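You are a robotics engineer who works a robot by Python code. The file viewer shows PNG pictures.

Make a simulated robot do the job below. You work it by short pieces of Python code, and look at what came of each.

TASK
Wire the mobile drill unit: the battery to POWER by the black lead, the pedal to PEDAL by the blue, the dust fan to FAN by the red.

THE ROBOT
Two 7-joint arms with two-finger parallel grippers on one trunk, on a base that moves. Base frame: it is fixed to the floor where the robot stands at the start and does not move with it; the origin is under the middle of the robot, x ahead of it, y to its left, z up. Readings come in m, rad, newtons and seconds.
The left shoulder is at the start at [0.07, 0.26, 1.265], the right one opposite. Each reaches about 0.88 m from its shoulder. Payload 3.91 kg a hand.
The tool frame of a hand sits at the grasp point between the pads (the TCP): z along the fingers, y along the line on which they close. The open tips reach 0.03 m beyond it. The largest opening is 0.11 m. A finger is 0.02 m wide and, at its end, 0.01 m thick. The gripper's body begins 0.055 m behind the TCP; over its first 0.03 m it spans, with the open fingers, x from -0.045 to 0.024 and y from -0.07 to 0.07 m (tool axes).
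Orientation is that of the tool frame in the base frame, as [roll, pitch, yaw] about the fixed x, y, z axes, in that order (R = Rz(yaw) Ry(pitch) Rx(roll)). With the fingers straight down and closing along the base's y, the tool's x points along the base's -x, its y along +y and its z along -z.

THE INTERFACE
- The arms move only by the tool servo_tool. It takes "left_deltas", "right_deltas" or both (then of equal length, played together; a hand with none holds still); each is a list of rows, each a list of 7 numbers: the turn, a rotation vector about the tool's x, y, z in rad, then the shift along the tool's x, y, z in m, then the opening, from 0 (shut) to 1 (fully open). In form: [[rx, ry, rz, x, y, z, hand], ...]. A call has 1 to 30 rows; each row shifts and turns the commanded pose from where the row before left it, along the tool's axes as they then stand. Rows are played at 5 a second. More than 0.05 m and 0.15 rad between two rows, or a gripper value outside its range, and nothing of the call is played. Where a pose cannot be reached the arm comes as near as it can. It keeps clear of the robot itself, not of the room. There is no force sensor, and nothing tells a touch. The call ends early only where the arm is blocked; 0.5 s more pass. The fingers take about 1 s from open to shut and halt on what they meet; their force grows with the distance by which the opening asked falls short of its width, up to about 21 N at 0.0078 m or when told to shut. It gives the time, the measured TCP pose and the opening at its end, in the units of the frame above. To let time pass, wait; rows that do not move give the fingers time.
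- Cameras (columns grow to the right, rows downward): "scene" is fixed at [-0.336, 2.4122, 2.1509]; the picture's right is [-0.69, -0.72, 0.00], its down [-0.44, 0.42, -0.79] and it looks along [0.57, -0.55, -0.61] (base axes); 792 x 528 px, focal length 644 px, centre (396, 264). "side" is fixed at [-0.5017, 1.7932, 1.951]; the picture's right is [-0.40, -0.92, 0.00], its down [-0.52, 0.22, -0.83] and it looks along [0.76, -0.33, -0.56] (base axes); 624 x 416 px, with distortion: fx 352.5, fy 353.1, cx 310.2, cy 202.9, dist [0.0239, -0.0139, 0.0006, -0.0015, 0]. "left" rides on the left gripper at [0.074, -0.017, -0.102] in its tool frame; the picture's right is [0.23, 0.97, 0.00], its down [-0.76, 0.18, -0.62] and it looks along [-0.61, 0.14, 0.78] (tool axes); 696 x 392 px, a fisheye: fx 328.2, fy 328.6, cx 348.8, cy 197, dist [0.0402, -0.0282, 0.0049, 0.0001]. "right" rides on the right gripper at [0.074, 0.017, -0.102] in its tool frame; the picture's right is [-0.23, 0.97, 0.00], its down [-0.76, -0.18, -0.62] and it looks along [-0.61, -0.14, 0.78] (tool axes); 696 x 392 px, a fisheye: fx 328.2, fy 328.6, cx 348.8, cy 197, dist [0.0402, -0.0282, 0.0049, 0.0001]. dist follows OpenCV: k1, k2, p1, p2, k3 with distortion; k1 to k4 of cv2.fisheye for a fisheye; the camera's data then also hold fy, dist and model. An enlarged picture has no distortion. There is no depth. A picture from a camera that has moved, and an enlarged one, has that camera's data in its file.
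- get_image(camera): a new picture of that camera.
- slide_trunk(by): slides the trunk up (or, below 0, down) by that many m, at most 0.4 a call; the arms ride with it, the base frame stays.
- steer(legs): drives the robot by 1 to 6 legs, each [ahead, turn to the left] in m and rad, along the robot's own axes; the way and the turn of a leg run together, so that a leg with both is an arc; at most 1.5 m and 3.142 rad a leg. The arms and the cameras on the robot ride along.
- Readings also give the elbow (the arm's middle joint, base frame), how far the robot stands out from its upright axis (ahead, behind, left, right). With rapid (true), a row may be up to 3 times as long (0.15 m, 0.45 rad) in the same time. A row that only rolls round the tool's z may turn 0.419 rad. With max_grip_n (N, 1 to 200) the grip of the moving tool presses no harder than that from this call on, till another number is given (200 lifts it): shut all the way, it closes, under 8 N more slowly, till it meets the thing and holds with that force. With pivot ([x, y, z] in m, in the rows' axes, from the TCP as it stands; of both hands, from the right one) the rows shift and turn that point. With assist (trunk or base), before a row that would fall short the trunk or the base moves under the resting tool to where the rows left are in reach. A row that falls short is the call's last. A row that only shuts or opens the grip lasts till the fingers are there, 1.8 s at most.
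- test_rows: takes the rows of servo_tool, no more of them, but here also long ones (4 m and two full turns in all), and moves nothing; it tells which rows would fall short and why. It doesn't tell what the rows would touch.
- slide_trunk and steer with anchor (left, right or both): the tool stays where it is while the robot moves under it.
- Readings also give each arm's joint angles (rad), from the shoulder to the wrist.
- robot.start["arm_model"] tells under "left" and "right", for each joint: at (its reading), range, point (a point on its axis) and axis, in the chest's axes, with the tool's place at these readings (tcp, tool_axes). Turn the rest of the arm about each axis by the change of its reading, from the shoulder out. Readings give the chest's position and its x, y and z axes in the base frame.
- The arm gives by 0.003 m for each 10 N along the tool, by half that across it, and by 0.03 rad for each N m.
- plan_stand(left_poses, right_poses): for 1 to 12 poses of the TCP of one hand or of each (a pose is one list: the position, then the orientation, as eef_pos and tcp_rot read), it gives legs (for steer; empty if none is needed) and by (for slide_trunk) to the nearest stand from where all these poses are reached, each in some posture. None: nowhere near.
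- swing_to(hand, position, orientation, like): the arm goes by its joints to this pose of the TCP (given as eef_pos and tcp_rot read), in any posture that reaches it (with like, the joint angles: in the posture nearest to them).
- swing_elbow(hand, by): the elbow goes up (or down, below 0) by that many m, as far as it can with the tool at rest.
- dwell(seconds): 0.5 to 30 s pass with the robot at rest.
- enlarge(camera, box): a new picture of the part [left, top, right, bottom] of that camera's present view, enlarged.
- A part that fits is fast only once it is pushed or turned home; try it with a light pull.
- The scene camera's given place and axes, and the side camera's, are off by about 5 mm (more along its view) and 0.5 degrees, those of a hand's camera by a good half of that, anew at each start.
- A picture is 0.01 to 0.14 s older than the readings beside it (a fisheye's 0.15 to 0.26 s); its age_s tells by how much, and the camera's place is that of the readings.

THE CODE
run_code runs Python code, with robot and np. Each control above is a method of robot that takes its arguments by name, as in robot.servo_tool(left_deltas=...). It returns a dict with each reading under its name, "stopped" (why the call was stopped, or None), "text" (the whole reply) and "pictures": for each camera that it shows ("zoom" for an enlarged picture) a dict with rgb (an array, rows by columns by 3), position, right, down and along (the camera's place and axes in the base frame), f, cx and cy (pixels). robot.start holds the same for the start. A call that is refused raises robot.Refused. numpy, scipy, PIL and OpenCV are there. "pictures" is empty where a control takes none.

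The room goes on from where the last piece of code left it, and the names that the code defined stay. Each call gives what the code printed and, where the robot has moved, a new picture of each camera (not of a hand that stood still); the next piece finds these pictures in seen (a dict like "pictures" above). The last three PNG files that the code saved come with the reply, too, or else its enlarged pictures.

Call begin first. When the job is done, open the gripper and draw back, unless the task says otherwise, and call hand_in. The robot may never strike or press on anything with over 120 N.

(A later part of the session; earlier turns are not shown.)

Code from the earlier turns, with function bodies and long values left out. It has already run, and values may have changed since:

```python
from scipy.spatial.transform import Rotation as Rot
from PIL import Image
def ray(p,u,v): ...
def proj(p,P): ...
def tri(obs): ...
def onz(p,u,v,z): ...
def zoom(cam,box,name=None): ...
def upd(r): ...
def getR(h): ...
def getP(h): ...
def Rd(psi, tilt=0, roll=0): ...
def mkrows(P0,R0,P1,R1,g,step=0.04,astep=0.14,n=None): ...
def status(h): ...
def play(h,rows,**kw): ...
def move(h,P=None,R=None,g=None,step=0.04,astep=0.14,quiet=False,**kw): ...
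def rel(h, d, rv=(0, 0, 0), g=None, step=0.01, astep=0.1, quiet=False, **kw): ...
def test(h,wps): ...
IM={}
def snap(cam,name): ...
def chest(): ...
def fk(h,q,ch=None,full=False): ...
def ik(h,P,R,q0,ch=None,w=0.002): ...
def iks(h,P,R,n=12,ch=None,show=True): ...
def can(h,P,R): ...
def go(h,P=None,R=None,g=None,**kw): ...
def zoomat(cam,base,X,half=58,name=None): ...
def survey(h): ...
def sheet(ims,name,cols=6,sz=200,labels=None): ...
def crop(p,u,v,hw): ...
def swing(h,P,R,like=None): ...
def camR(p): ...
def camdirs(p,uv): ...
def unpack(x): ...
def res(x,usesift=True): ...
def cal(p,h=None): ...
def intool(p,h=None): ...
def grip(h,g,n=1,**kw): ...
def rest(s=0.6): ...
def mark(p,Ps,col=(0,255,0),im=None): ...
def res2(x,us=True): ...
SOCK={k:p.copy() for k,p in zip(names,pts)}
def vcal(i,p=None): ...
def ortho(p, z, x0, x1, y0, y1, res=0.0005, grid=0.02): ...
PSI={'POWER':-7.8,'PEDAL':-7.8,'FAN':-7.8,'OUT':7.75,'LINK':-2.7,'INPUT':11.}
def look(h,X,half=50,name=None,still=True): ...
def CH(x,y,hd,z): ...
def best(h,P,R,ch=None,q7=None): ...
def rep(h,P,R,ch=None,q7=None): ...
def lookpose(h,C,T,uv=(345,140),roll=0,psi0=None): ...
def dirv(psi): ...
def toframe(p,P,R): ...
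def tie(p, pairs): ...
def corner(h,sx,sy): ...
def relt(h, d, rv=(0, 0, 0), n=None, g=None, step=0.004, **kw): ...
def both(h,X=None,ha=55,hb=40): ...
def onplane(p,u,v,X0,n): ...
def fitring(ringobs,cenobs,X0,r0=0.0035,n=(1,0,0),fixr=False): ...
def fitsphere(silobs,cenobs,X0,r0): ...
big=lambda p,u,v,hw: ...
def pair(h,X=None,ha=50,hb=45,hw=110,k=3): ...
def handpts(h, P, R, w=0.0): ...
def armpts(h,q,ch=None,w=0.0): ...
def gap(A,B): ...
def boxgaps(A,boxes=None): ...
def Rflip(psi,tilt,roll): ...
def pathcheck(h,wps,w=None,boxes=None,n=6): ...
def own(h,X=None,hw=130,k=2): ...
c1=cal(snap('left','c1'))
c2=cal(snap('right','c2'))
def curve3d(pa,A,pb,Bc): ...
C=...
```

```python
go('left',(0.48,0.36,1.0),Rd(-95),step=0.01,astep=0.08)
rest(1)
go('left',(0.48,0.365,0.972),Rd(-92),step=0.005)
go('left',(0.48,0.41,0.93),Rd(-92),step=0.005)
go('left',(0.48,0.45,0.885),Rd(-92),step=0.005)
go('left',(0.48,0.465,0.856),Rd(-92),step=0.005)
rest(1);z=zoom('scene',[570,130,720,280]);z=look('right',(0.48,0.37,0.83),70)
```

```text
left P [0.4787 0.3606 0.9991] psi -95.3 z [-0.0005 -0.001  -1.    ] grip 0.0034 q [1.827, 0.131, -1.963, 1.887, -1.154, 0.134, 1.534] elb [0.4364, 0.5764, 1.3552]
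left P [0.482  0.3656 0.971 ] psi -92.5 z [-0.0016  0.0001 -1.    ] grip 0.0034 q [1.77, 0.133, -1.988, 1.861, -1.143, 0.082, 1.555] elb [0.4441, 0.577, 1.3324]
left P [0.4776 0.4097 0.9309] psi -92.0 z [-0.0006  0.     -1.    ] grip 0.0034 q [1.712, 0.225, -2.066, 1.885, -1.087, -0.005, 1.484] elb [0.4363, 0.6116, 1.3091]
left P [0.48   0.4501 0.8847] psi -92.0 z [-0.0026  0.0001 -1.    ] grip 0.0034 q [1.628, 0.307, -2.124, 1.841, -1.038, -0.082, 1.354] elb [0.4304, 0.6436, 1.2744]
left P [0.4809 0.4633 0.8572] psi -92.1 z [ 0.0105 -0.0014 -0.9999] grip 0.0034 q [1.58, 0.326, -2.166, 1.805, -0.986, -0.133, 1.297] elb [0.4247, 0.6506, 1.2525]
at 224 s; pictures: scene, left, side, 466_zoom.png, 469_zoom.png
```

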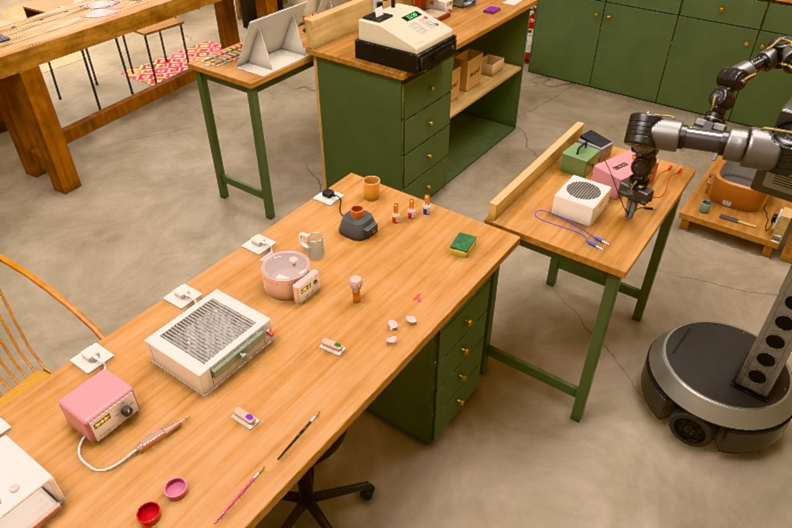

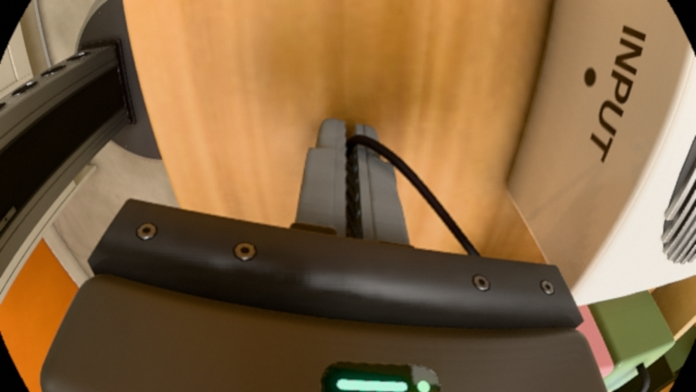

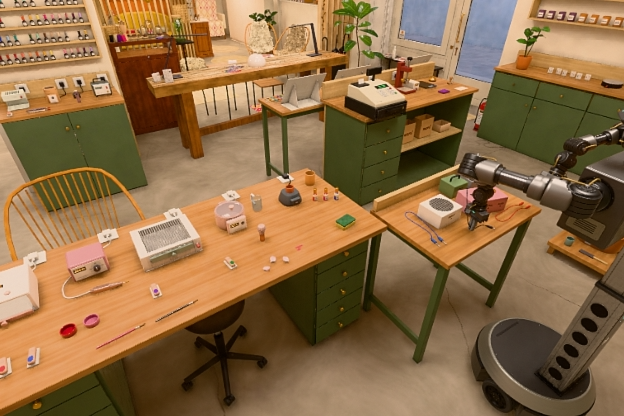

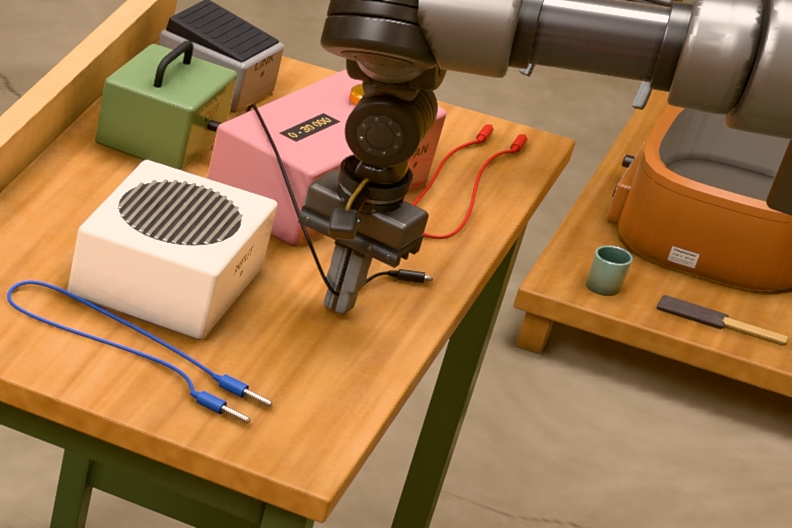

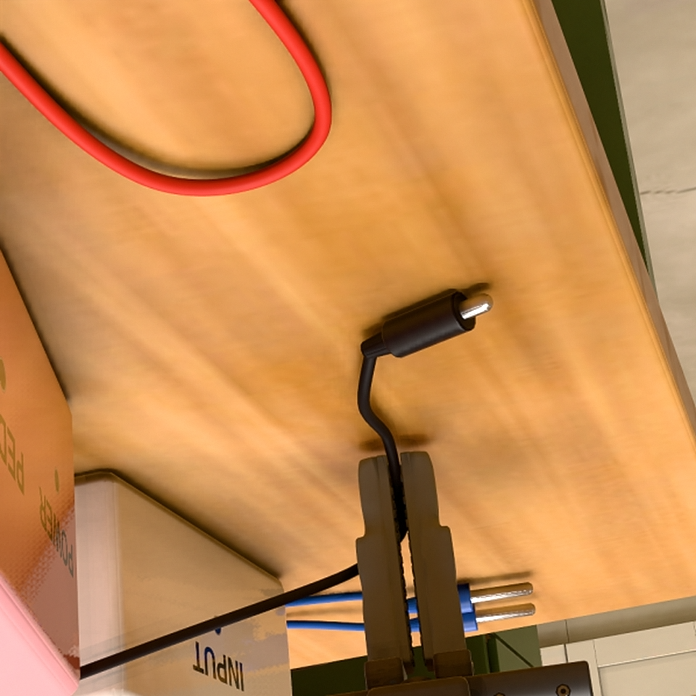

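```python
go('left',(0.497,0.445,0.856),Rd(-92),step=0.005)
grip('left',0.2,4);rest(1)
go('left',(0.497,0.445,0.93),Rd(-92),step=0.01)
rest(1.5);z=zoom('scene',[570,130,720,280]);z=look('right',(0.48,0.37,0.83),70);z=zoom('scene',[580,140,630,185])
```

```text
left P [0.4954 0.4465 0.8558] psi -92.0 z [-0.0025  0.0021 -1.    ] grip 0.0034 q [1.569, 0.271, -2.149, 1.717, -0.998, -0.079, 1.281] elb [0.4346, 0.6301, 1.2525]
left P [0.4979 0.4457 0.9309] psi -91.8 z [-0.0036  0.0001 -1.    ] grip 0.0222 q [1.703, 0.305, -2.068, 1.829, -1.1, 0.014, 1.356] elb [0.4299, 0.6445, 1.3058]
at 232 s; pictures: scene, left, side, 478_zoom.png, 481_zoom.png, 482_zoom.png
```

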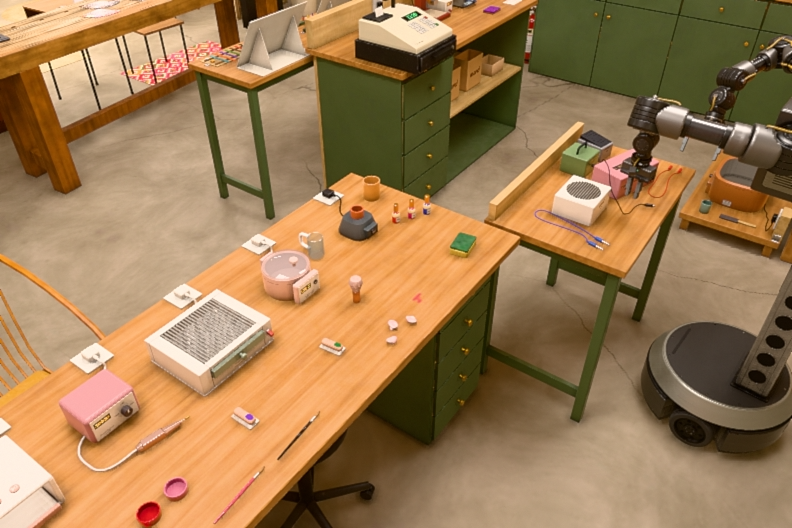

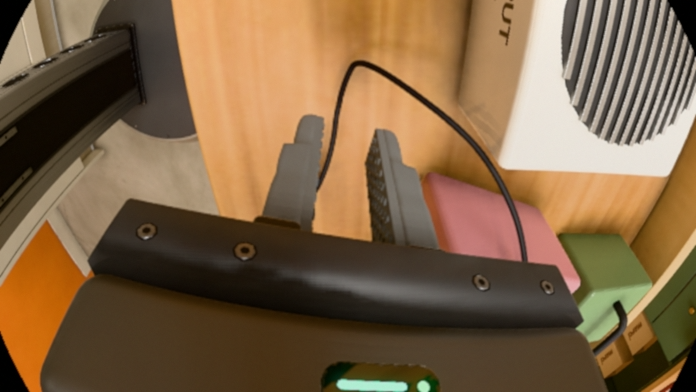

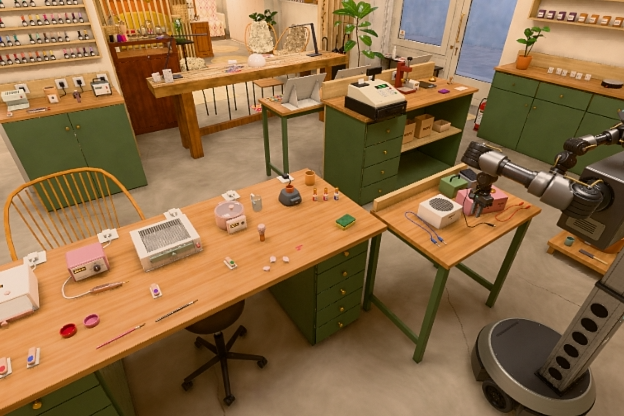

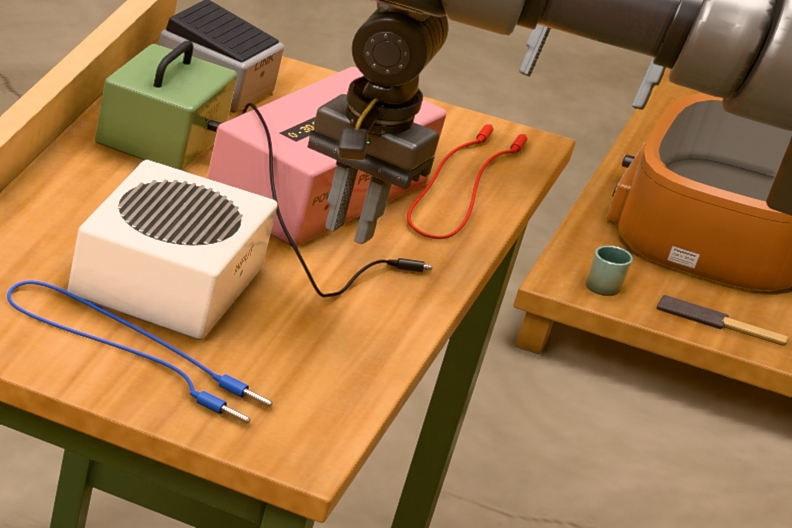

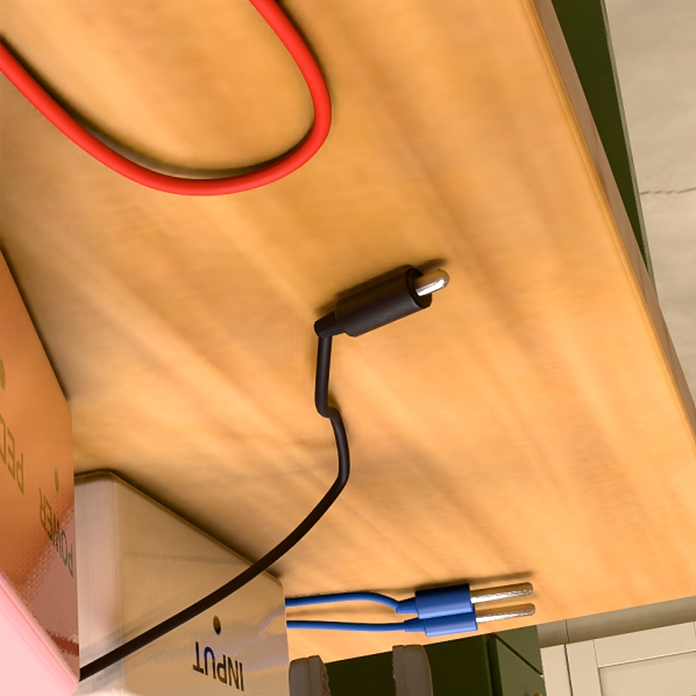

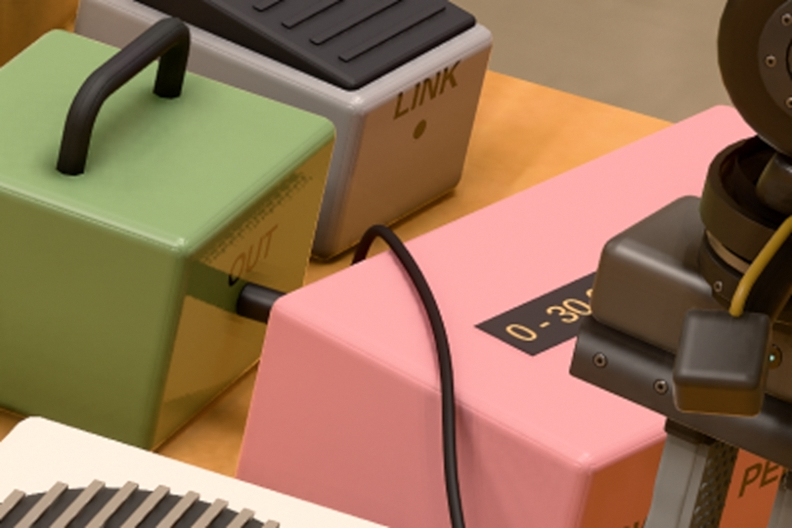

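```python
z=look('right',(0.48,0.37,0.83),70,still=False)
F=onz(z,420,286,0.8255);Rr=onz(z,342,317,0.8255);T=onz(z,439,279,0.8255);psi=np.degrees(np.arctan2(*(T-Rr)[[1,0]]));print(F,Rr,T,psi,np.linalg.norm(F-Rr))
G=F-dirv(psi)*0.0155;G[2]=0.8512
grip('left',0.3,2)
go('left',G+[0,0,0.07],Rd(psi),step=0.02);go('left',G+[0,0,0.012],Rd(psi),step=0.015)
def pre(h,X=(0,0,0.033),ha=55,hb=40):
    a,b=both(h,getP(h)+getR(h)@np.array(X),ha,hb)
    Image.fromarray(np.hstack([a['rgb'],b['rgb']])).save('pair.png')
    a=intool(a,h);b=toframe(b,getP(h),getR(h));b['cx']+=696
    print('corners pred',{(sx,sy):proj(b,corner(h,sx,sy))[0].round() for sx in(-1,1) for sy in (-1,1)})
    return a,b
A,B=pre('left')
```

```text
[0.4584 0.3371 0.8255] [0.4825 0.3502 0.8255] [0.4528 0.3344 0.8255] -151.99324122770307 0.027404980170333177
left P [0.4715 0.344  0.9213] psi -152.3 z [ 0.0048 -0.0027 -1.    ] grip 0.0333 q [1.742, 0.044, -2.098, 1.836, -1.026, 0.03, 0.564] elb [0.4489, 0.5462, 1.3081]
left P [0.4715 0.3447 0.8647] psi -152.2 z [-0.004   0.0054 -1.    ] grip 0.0333 q [1.62, 0.017, -2.155, 1.733, -0.991, -0.038, 0.497] elb [0.4554, 0.5361, 1.2623]
corners pred {(-1, -1): array([1163.,  391.]), (-1, 1): array([1047.,  326.]), (1, -1): array([1070.,  425.]), (1, 1): array([950., 363.])}
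at 237 s; pictures: scene, left, side, pair.png
```

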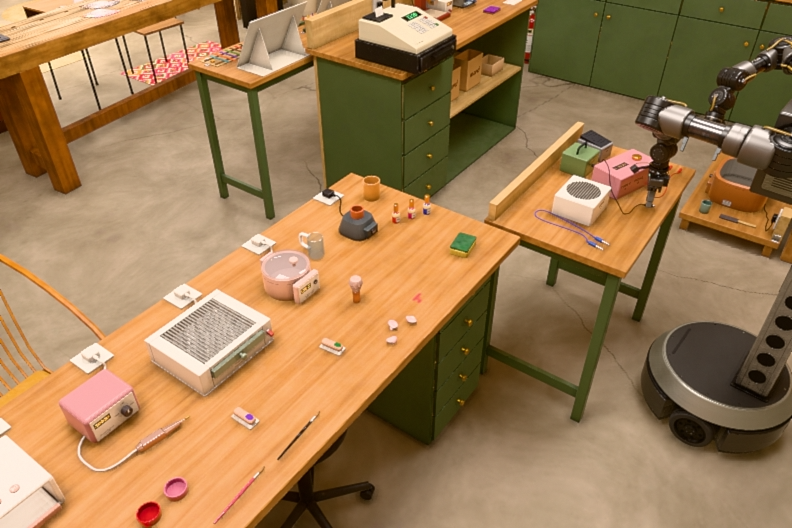

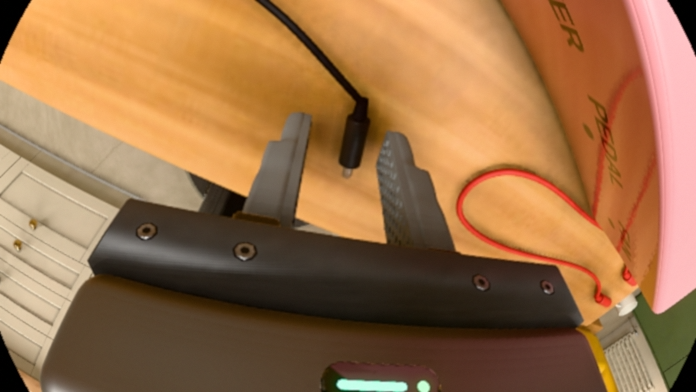

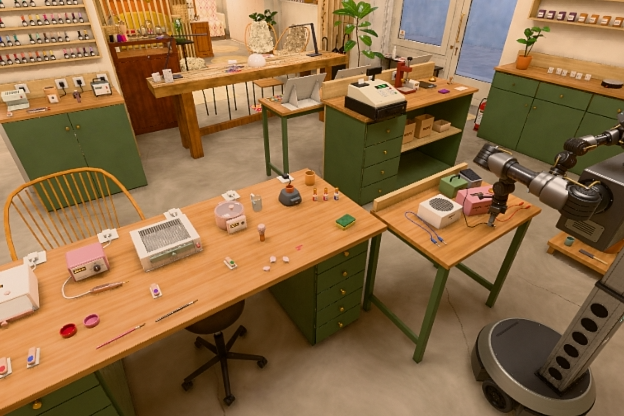

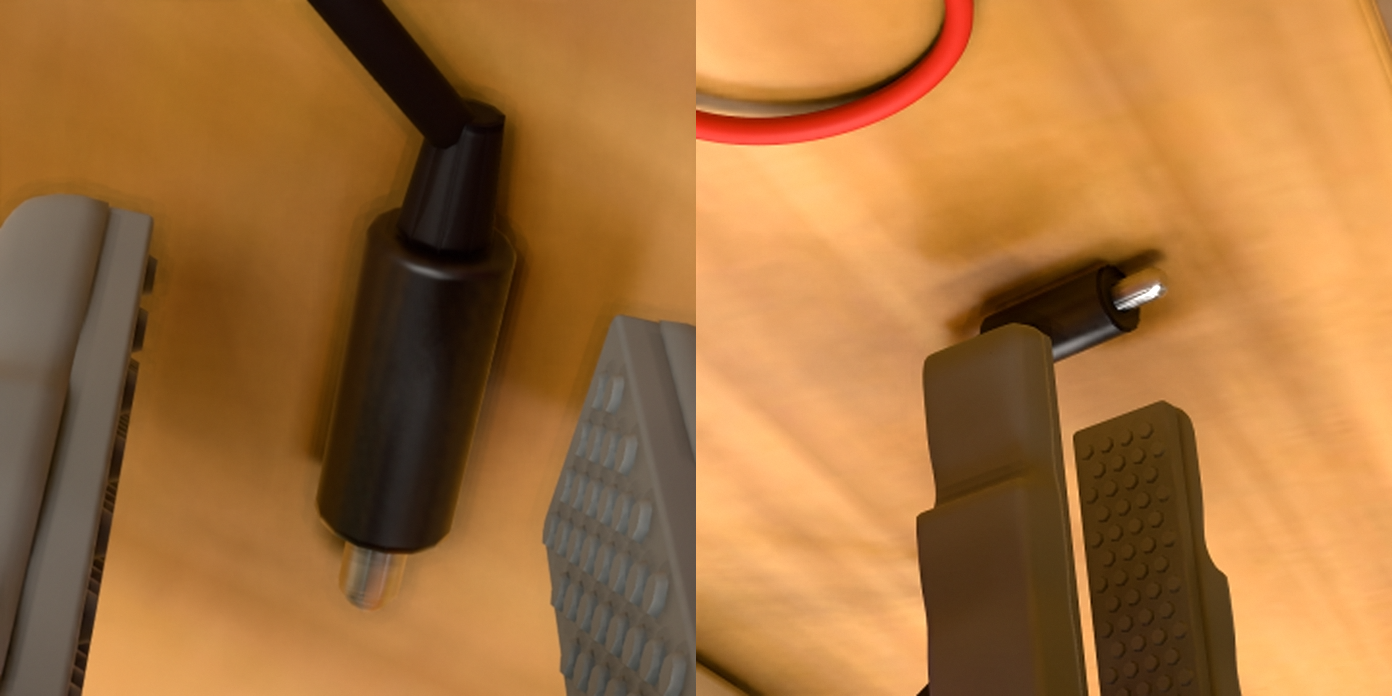

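```python
B2=tie(B,[(corner('left',-1,-1),1163,400),(corner('left',1,-1),1073,433)])
T,e=tri([(A,370,580),(B2,1150,286)]);print(T,e)
F,e=tri([(A,384,513),(B2,1118,299)]);print(F,e)
Rr=onz(A,442,243,F[2]);print(Rr)
yaw=np.arctan2(Rr[1]-T[1],Rr[0]-T[0]);print(np.degrees(yaw))
def lineup(h,F,yaw,back,ztarget):
    # bring the body-front point F to (-back,0,ztarget) and turn the tool by yaw about z
    Rz=Rot.from_rotvec([0,0,yaw]).as_matrix();d=F-Rz@np.array([-back,0,ztarget]);print('move',d)
    relt(h,(d[0],d[1],0),(0,0,yaw),n=3);relt(h,(0,0,d[2]))
lineup('left',F,yaw,0.016,0.0256)
A,B=pre('left',(0,0,0.025))
```

```text
tie shifts mm [[-0.5, 0.5, 1.5], [0.0, 0.7, 1.4]]
[-0.0234  0.0062  0.0382] [0.0, 0.0]
[-0.0166  0.0057  0.0384] [0.0001, 0.0001]
[0.0086 0.0045 0.0384]
-2.997478845094615
move [-0.0007  0.0049  0.0128]
left P [0.4716 0.3389 0.864 ] psi -149.2 z [-0.0029  0.0048 -1.    ] grip 0.0333 q [1.625, 0.0, -2.169, 1.717, -0.974, -0.026, 0.553] elb [0.4524, 0.5309, 1.2659]
left P [0.4736 0.3394 0.8501] psi -149.1 z [-0.0046  0.0038 -1.    ] grip 0.0333 q [1.597, -0.005, -2.182, 1.691, -0.965, -0.04, 0.539] elb [0.4519, 0.5276, 1.2525]
corners pred {(-1, -1): array([1155.,  353.]), (-1, 1): array([1027.,  286.]), (1, -1): array([1067.,  391.]), (1, 1): array([936., 328.])}
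at 240 s; pictures: scene, left, side, pair.png
```

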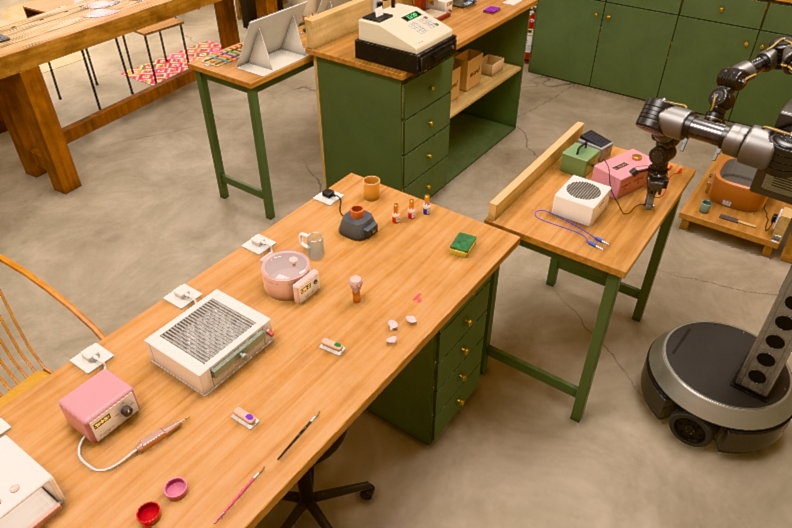

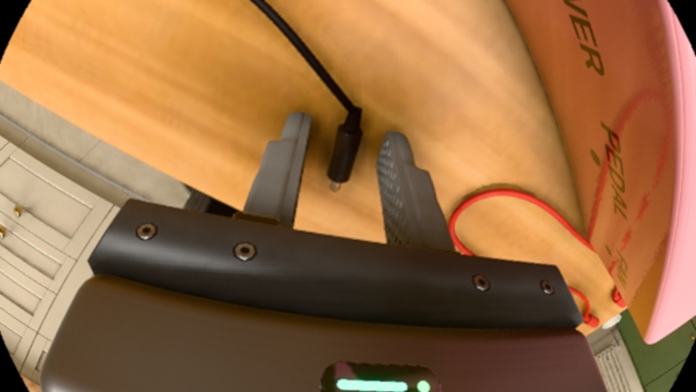

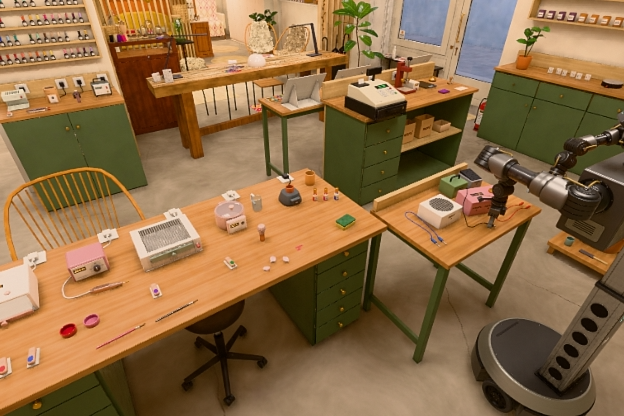

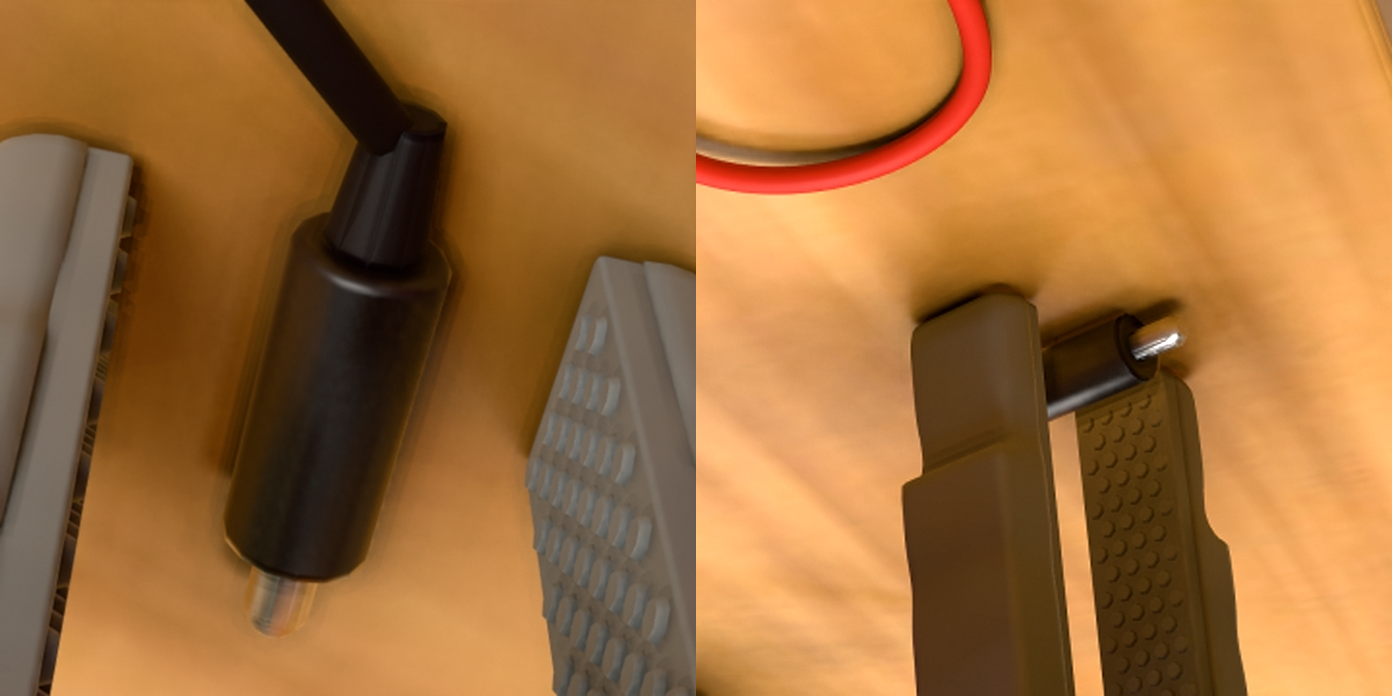

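```python
relt('left',(-0.001,0,0),n=1)
grip('left',0.16,2);grip('left',0.0,5);status('left')
go('left',getP('left')+[0,0,0.045],None,step=0.01)
go('left',(0.495,0.36,0.90),Rd(-80),step=0.01,astep=0.08)
go('left',(0.505,0.361,0.89),Rd(-7.8),step=0.01,astep=0.08)
P,R,a=lookpose('right',(0.41,0.05,1.02),SOCK['POWER']);print(P,a);pathcheck('right',[(P,R)],n=3);go('right',P,R)
A,B=pre('left',(-0.025,0,0.025),55,50)
```

```text
left P [0.4732 0.3403 0.8508] psi -148.8 z [-0.0046  0.0038 -1.    ] grip 0.0333 q [1.597, -0.003, -2.18, 1.696, -0.967, -0.042, 0.546] elb [0.4519, 0.5276, 1.2525]
left P [0.4736 0.34   0.8503] psi -148.8 z [-0.0043  0.0051 -1.    ] grip 0.0108 q [1.595, -0.005, -2.18, 1.693, -0.967, -0.04, 0.545] elb [0.4515, 0.5312, 1.2517]
left P [0.4728 0.3405 0.8948] psi -148.8 z [-0.0043  0.0051 -1.    ] grip 0.0107 q [1.681, 0.019, -2.121, 1.773, -1.018, 0.009, 0.592] elb [0.45, 0.5354, 1.2846]
left P [0.4955 0.3592 0.9001] psi -80.1 z [-0.0019 -0.0044 -1.    ] grip 0.0107 q [1.613, 0.112, -1.981, 1.712, -1.161, -0.012, 1.658] elb [0.4495, 0.5688, 1.2605]
left P [0.5048 0.3613 0.8927] psi -7.8 z [ 0.0047 -0.0023 -1.    ] grip 0.0107 q [1.552, 0.129, -1.899, 1.662, -1.241, -0.052, 2.855] elb [0.4447, 0.5755, 1.2356]
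[0.4752 0.1629 0.983 ] [69.7119 36.8774]
[0.4752 0.1629 0.983 ] err 0.0000 margin 0.18 gap 0.102 {'drill': 0.04} [ 1.43  0.81 -1.62  2.33 -0.89 -0.39  1.79]
right P [0.476  0.1626 0.9848] psi 69.5 z [ 0.2102  0.5632 -0.7991] grip 0.1096 q [1.555, 0.791, -1.854, 2.316, -0.712, -0.401, 1.766] elb [0.4385, -0.2182, 1.247]
corners pred {(-1, -1): array([1110.,  295.]), (-1, 1): array([1131.,  326.]), (1, -1): array([1230.,  257.]), (1, 1): array([1247.,  289.])}
at 253 s; pictures: scene, right, left, side, pair.png
```

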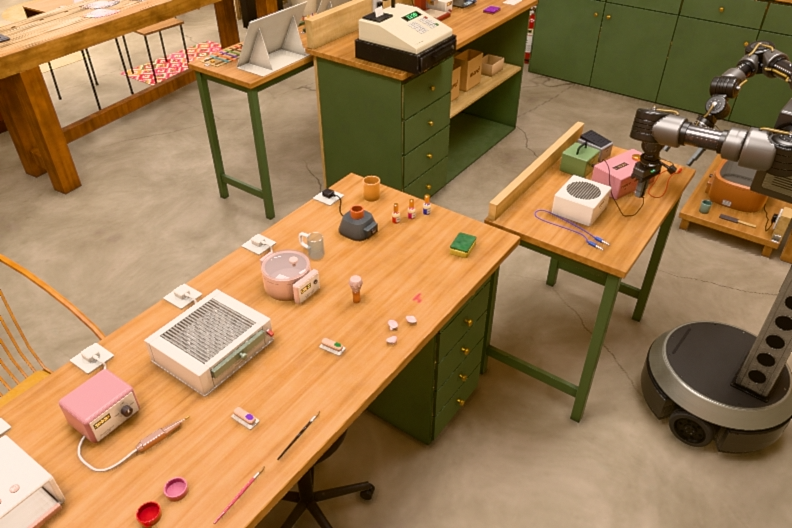

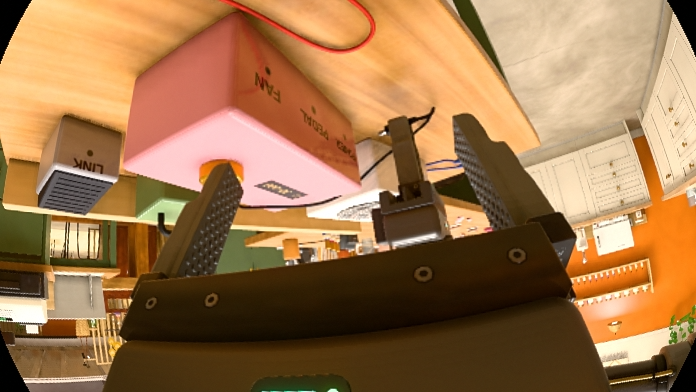

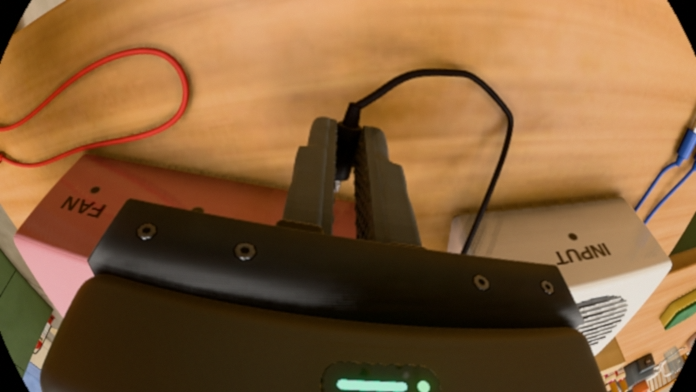

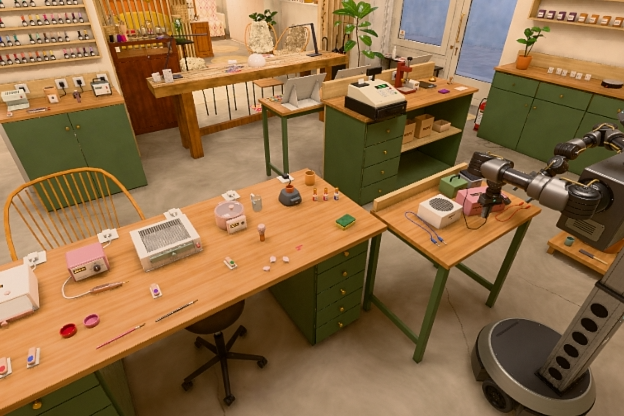

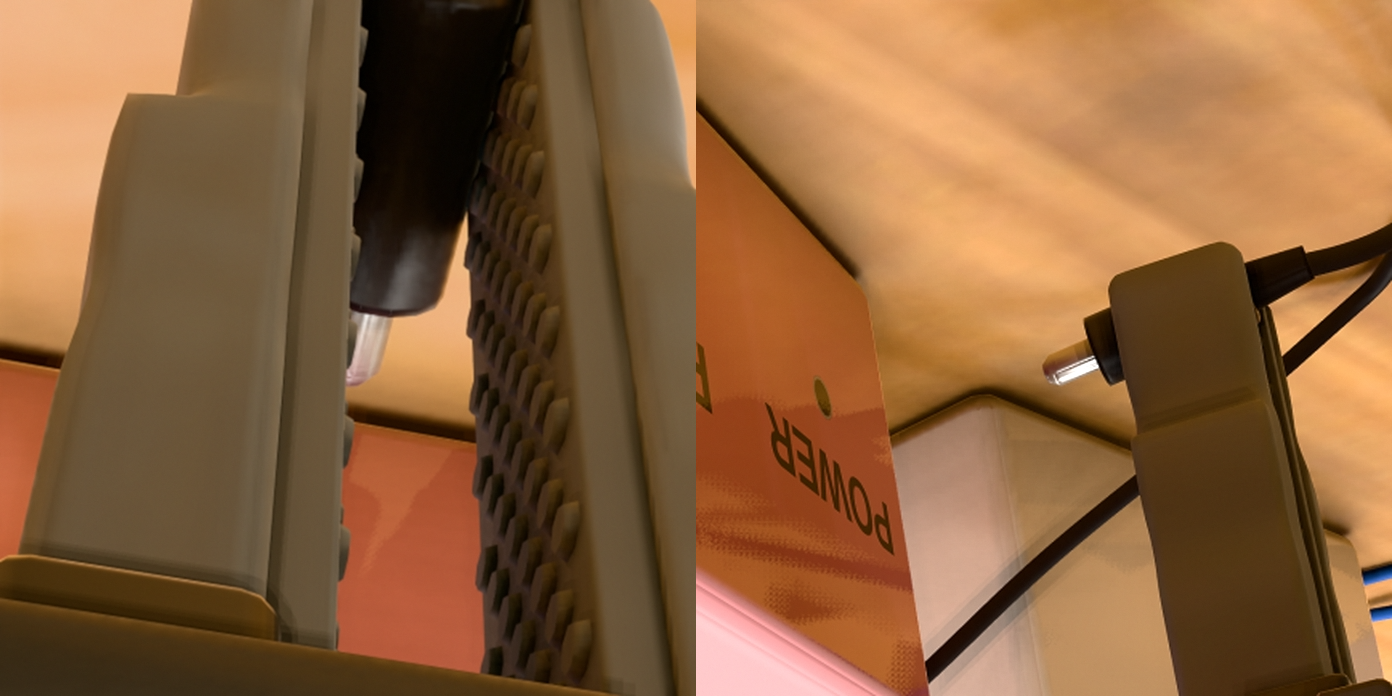

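```python
T,e=fitsphere([(A,383,355),(A,374,376),(A,355,387)],[],np.array([-0.0235,0,0.025]),0.00275);print(T,e)
TIP=T.copy();TIP[1]=0
B2=tie(B,[(TIP,1061,369)])
e=onplane(B2,1307,263,(0,0,0),(0,1,0));print('relief',e,np.degrees(np.arctan2(e[2]-TIP[2],e[0]-TIP[0])))
S=onplane(B2,822,397,(0,0,0),(0,1,0));print(S,getR('left').T@(SOCK['POWER']-getP('left')))
f=cal(IM['tmp']);print([ (k,proj(f,SOCK[k])[0].round(1)) for k in('FAN','PEDAL','POWER','LINK')])
relt('left',S-TIP+[0.008,0,0],step=0.005)
A,B=pair('left')
```

```text
[-0.0238 -0.0004  0.0247] [ 0.01 -0.01  0.01 -0.01 -0.01 -0.01]
tie shifts mm [[-2.2, -1.0, 1.2]]
relief [0.0184 0.     0.0296] 6.6967933540263065
[-0.0658  0.      0.0329] [-0.0637 -0.0007  0.031 ]
[('FAN', array([266.9,  71.2])), ('PEDAL', array([313.1, 110.6])), ('POWER', array([344.5, 137.9])), ('LINK', array([ 90.8, 154.3]))]
left P [0.5371 0.3562 0.8834] psi -7.9 z [ 0.0016 -0.0028 -1.    ] grip 0.0107 q [1.518, 0.08, -1.923, 1.468, -1.208, -0.017, 2.721] elb [0.4488, 0.5608, 1.2331]
at 256 s; pictures: scene, left, side, pair.png
```

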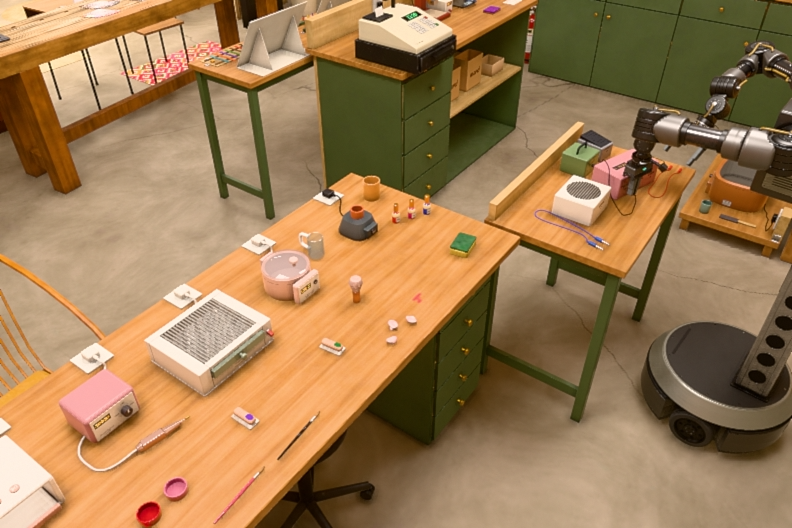

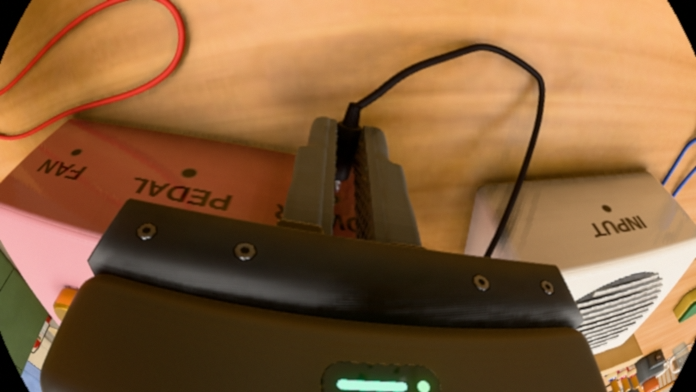

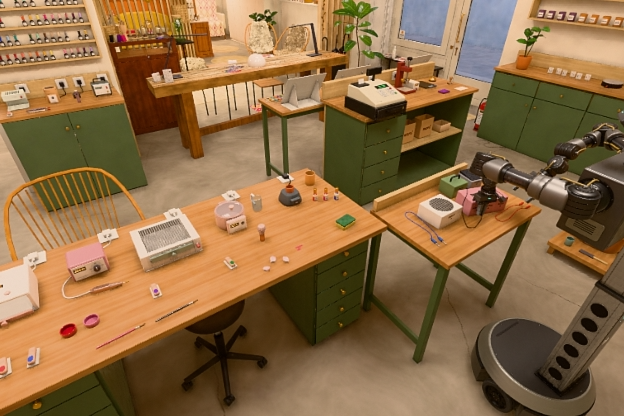

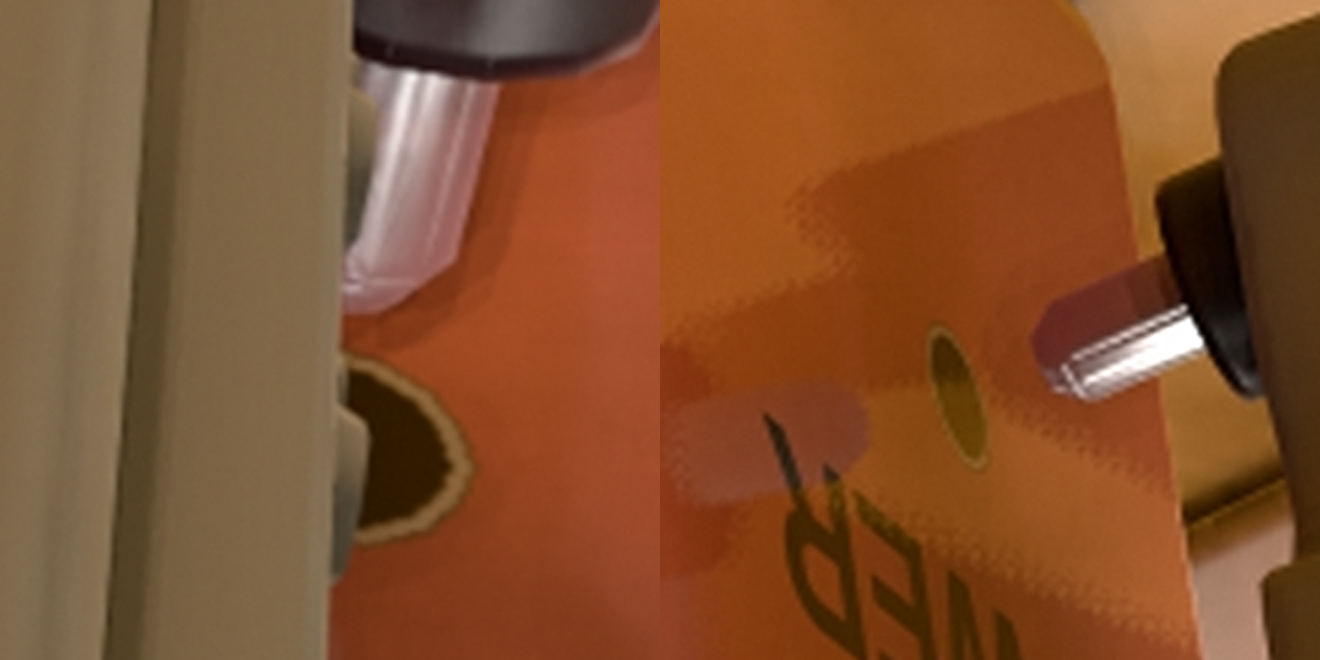

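```python
relt('left',(0,0,0),(0,np.radians(6.7),0),n=4,pivot=[float(x) for x in TIP])
A0,B0=pre('left',(-0.01,0,0.025),55,45);Image.open('pair.png').save('b.png')
A,B=pair('left')
```

```text
left P [0.5407 0.3546 0.8861] psi -7.9 z [-0.1131  0.0194 -0.9934] grip 0.0107 q [1.52, 0.024, -1.932, 1.316, -1.265, 0.141, 2.628] elb [0.449, 0.5382, 1.2311]
corners pred {(-1, -1): array([1028.,  319.]), (-1, 1): array([1058.,  352.]), (1, -1): array([1156.,  293.]), (1, 1): array([1182.,  327.])}
at 258 s; pictures: scene, left, side, b.png, pair.png
```

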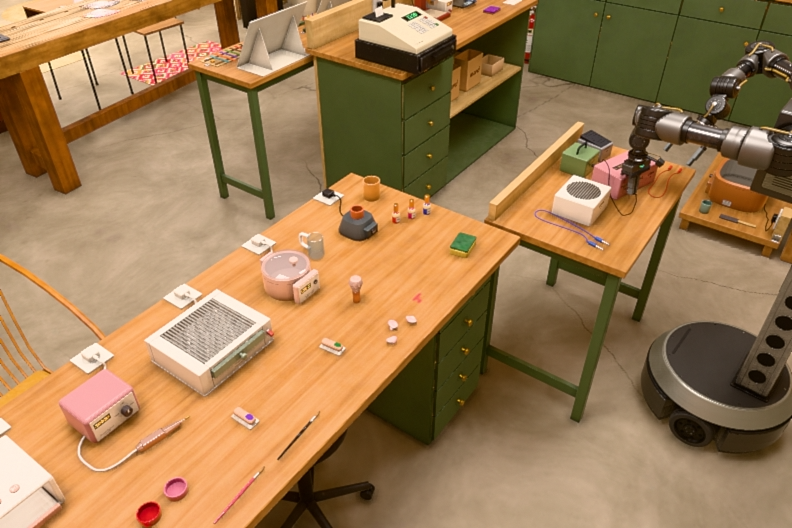

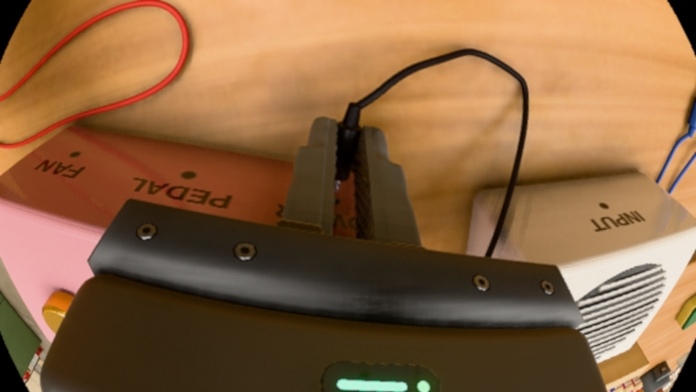

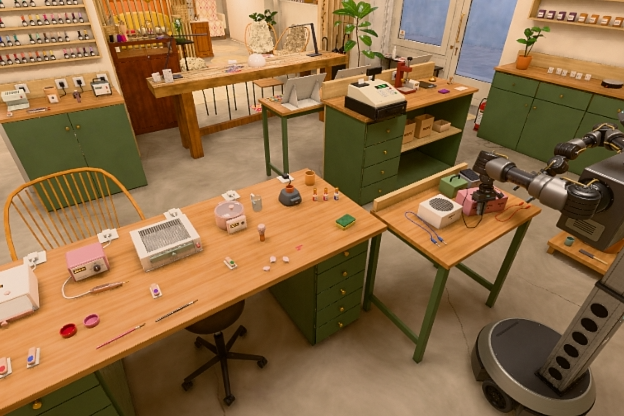

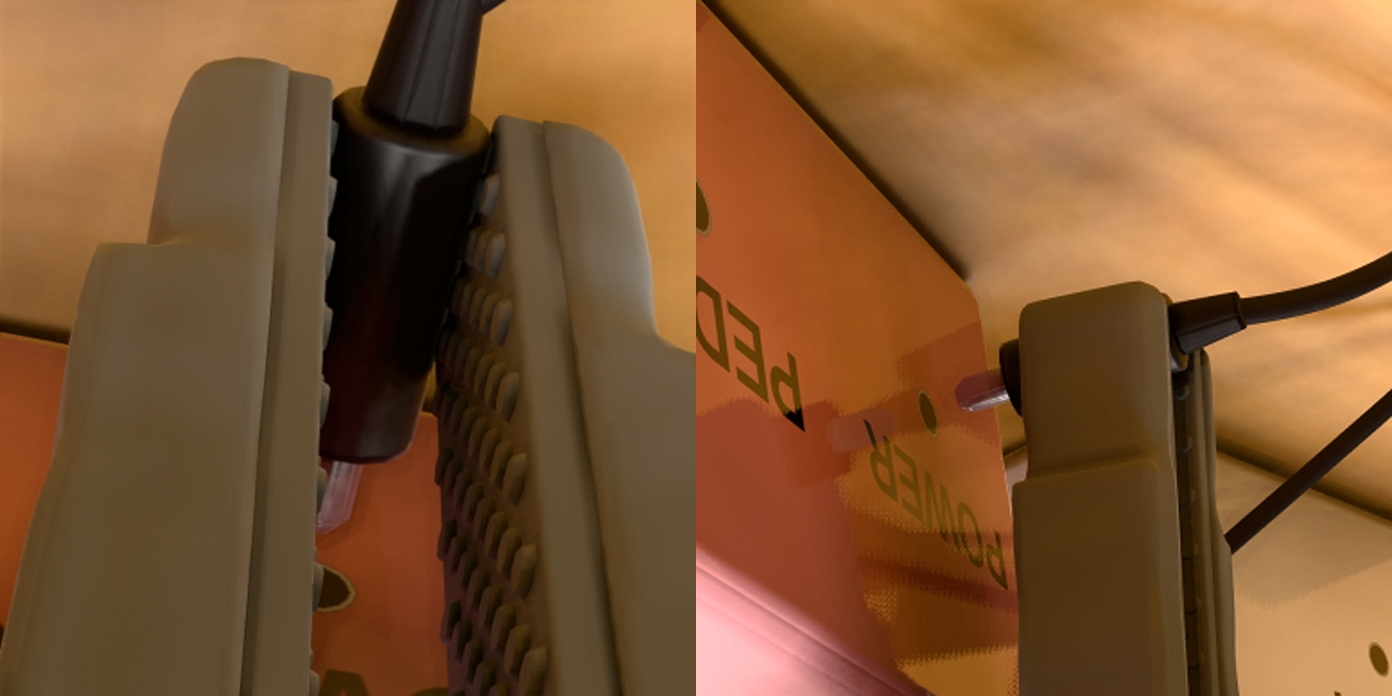

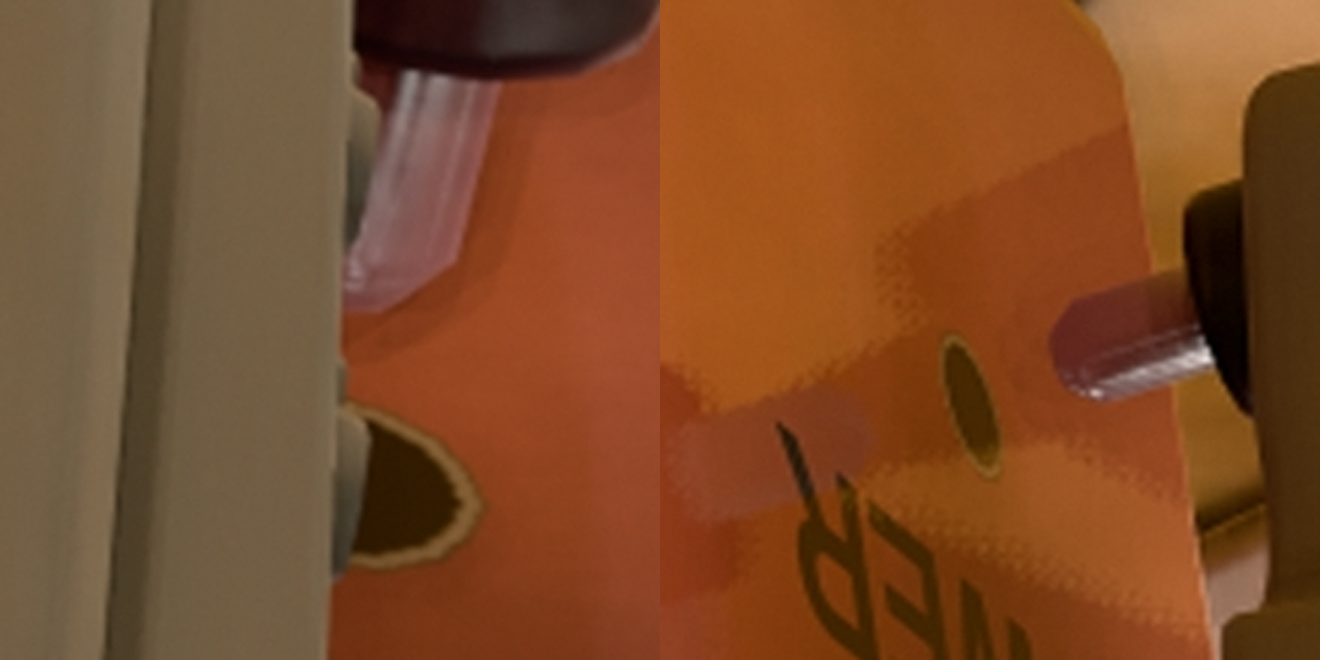

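```python
def axis_t(h,name): return getR(h).T@dirv(PSI[name])
def offset(h,name,S,T):
    n=axis_t(h,name);d=S[:3]-T;ax=d@n;lat=d-n*ax;print('axial %.1f mm, lateral'%(ax*1000),(lat*1000).round(2));return n,ax,lat
n=axis_t('left','POWER')
B02=tie(B0,[(TIP,975,393)]);e=onplane(B02,1241,310,(0,0,0),(0,1,0));ax=(TIP-e)/np.linalg.norm(TIP-e);print('plug axis',ax,'socket axis',n)
r=onplane(A0,412,124,TIP,np.cross(ax,[0,1,0]));print('rear',r,'yaw',np.degrees(np.arctan2(r[1]+0.0004,r[0]-TIP[0])))
B2=tie(B,[(TIP,1102,348)])
S,e=fitring([(A,473,505),(A,360,411),(A,370,561),(A,440,547),(A,435,450),(B2,951,337),(B2,992,476)],[(B2,971,406)],[-0.03,0,0.025],n=n);print(S,e)
T,e=fitsphere([(A,467,225),(A,430,282),(A,365,314)],[(B2,1102,348)],TIP,0.00275);print(T,e)
n,ax,lat=offset('left','POWER',S,T)
relt('left',lat+n*(ax-0.0045),n=3)
A,B=pair('left')
```

```text
tie shifts mm [[-1.9, -1.3, 1.2]]
plug axis [-0.9936  0.     -0.113 ] socket axis [-0.9935  0.0009 -0.1138]
rear [ 0.0083 -0.0001  0.0283] yaw 0.5187523964961127
tie shifts mm [[-1.5, -1.3, 1.5]]
[-0.0312  0.0006  0.0232  0.0036] [ 0.1  -0.02 -0.12 -0.04 -0.03  0.01  0.09  0.07  0.02  0.02  0.01]
[-0.0236 -0.0003  0.0245] [ 0.04 -0.05  0.01  0.02  0.    0.01  0.   -0.01 -0.  ]
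axial 7.7 mm, lateral [ 0.05  0.91 -0.45]
left P [0.5455 0.3563 0.8859] psi -7.8 z [-0.1122  0.019  -0.9935] grip 0.0107 q [1.522, 0.023, -1.934, 1.297, -1.267, 0.148, 2.616] elb [0.4491, 0.5337, 1.2346]
at 259 s; pictures: scene, left, side, pair.png
```

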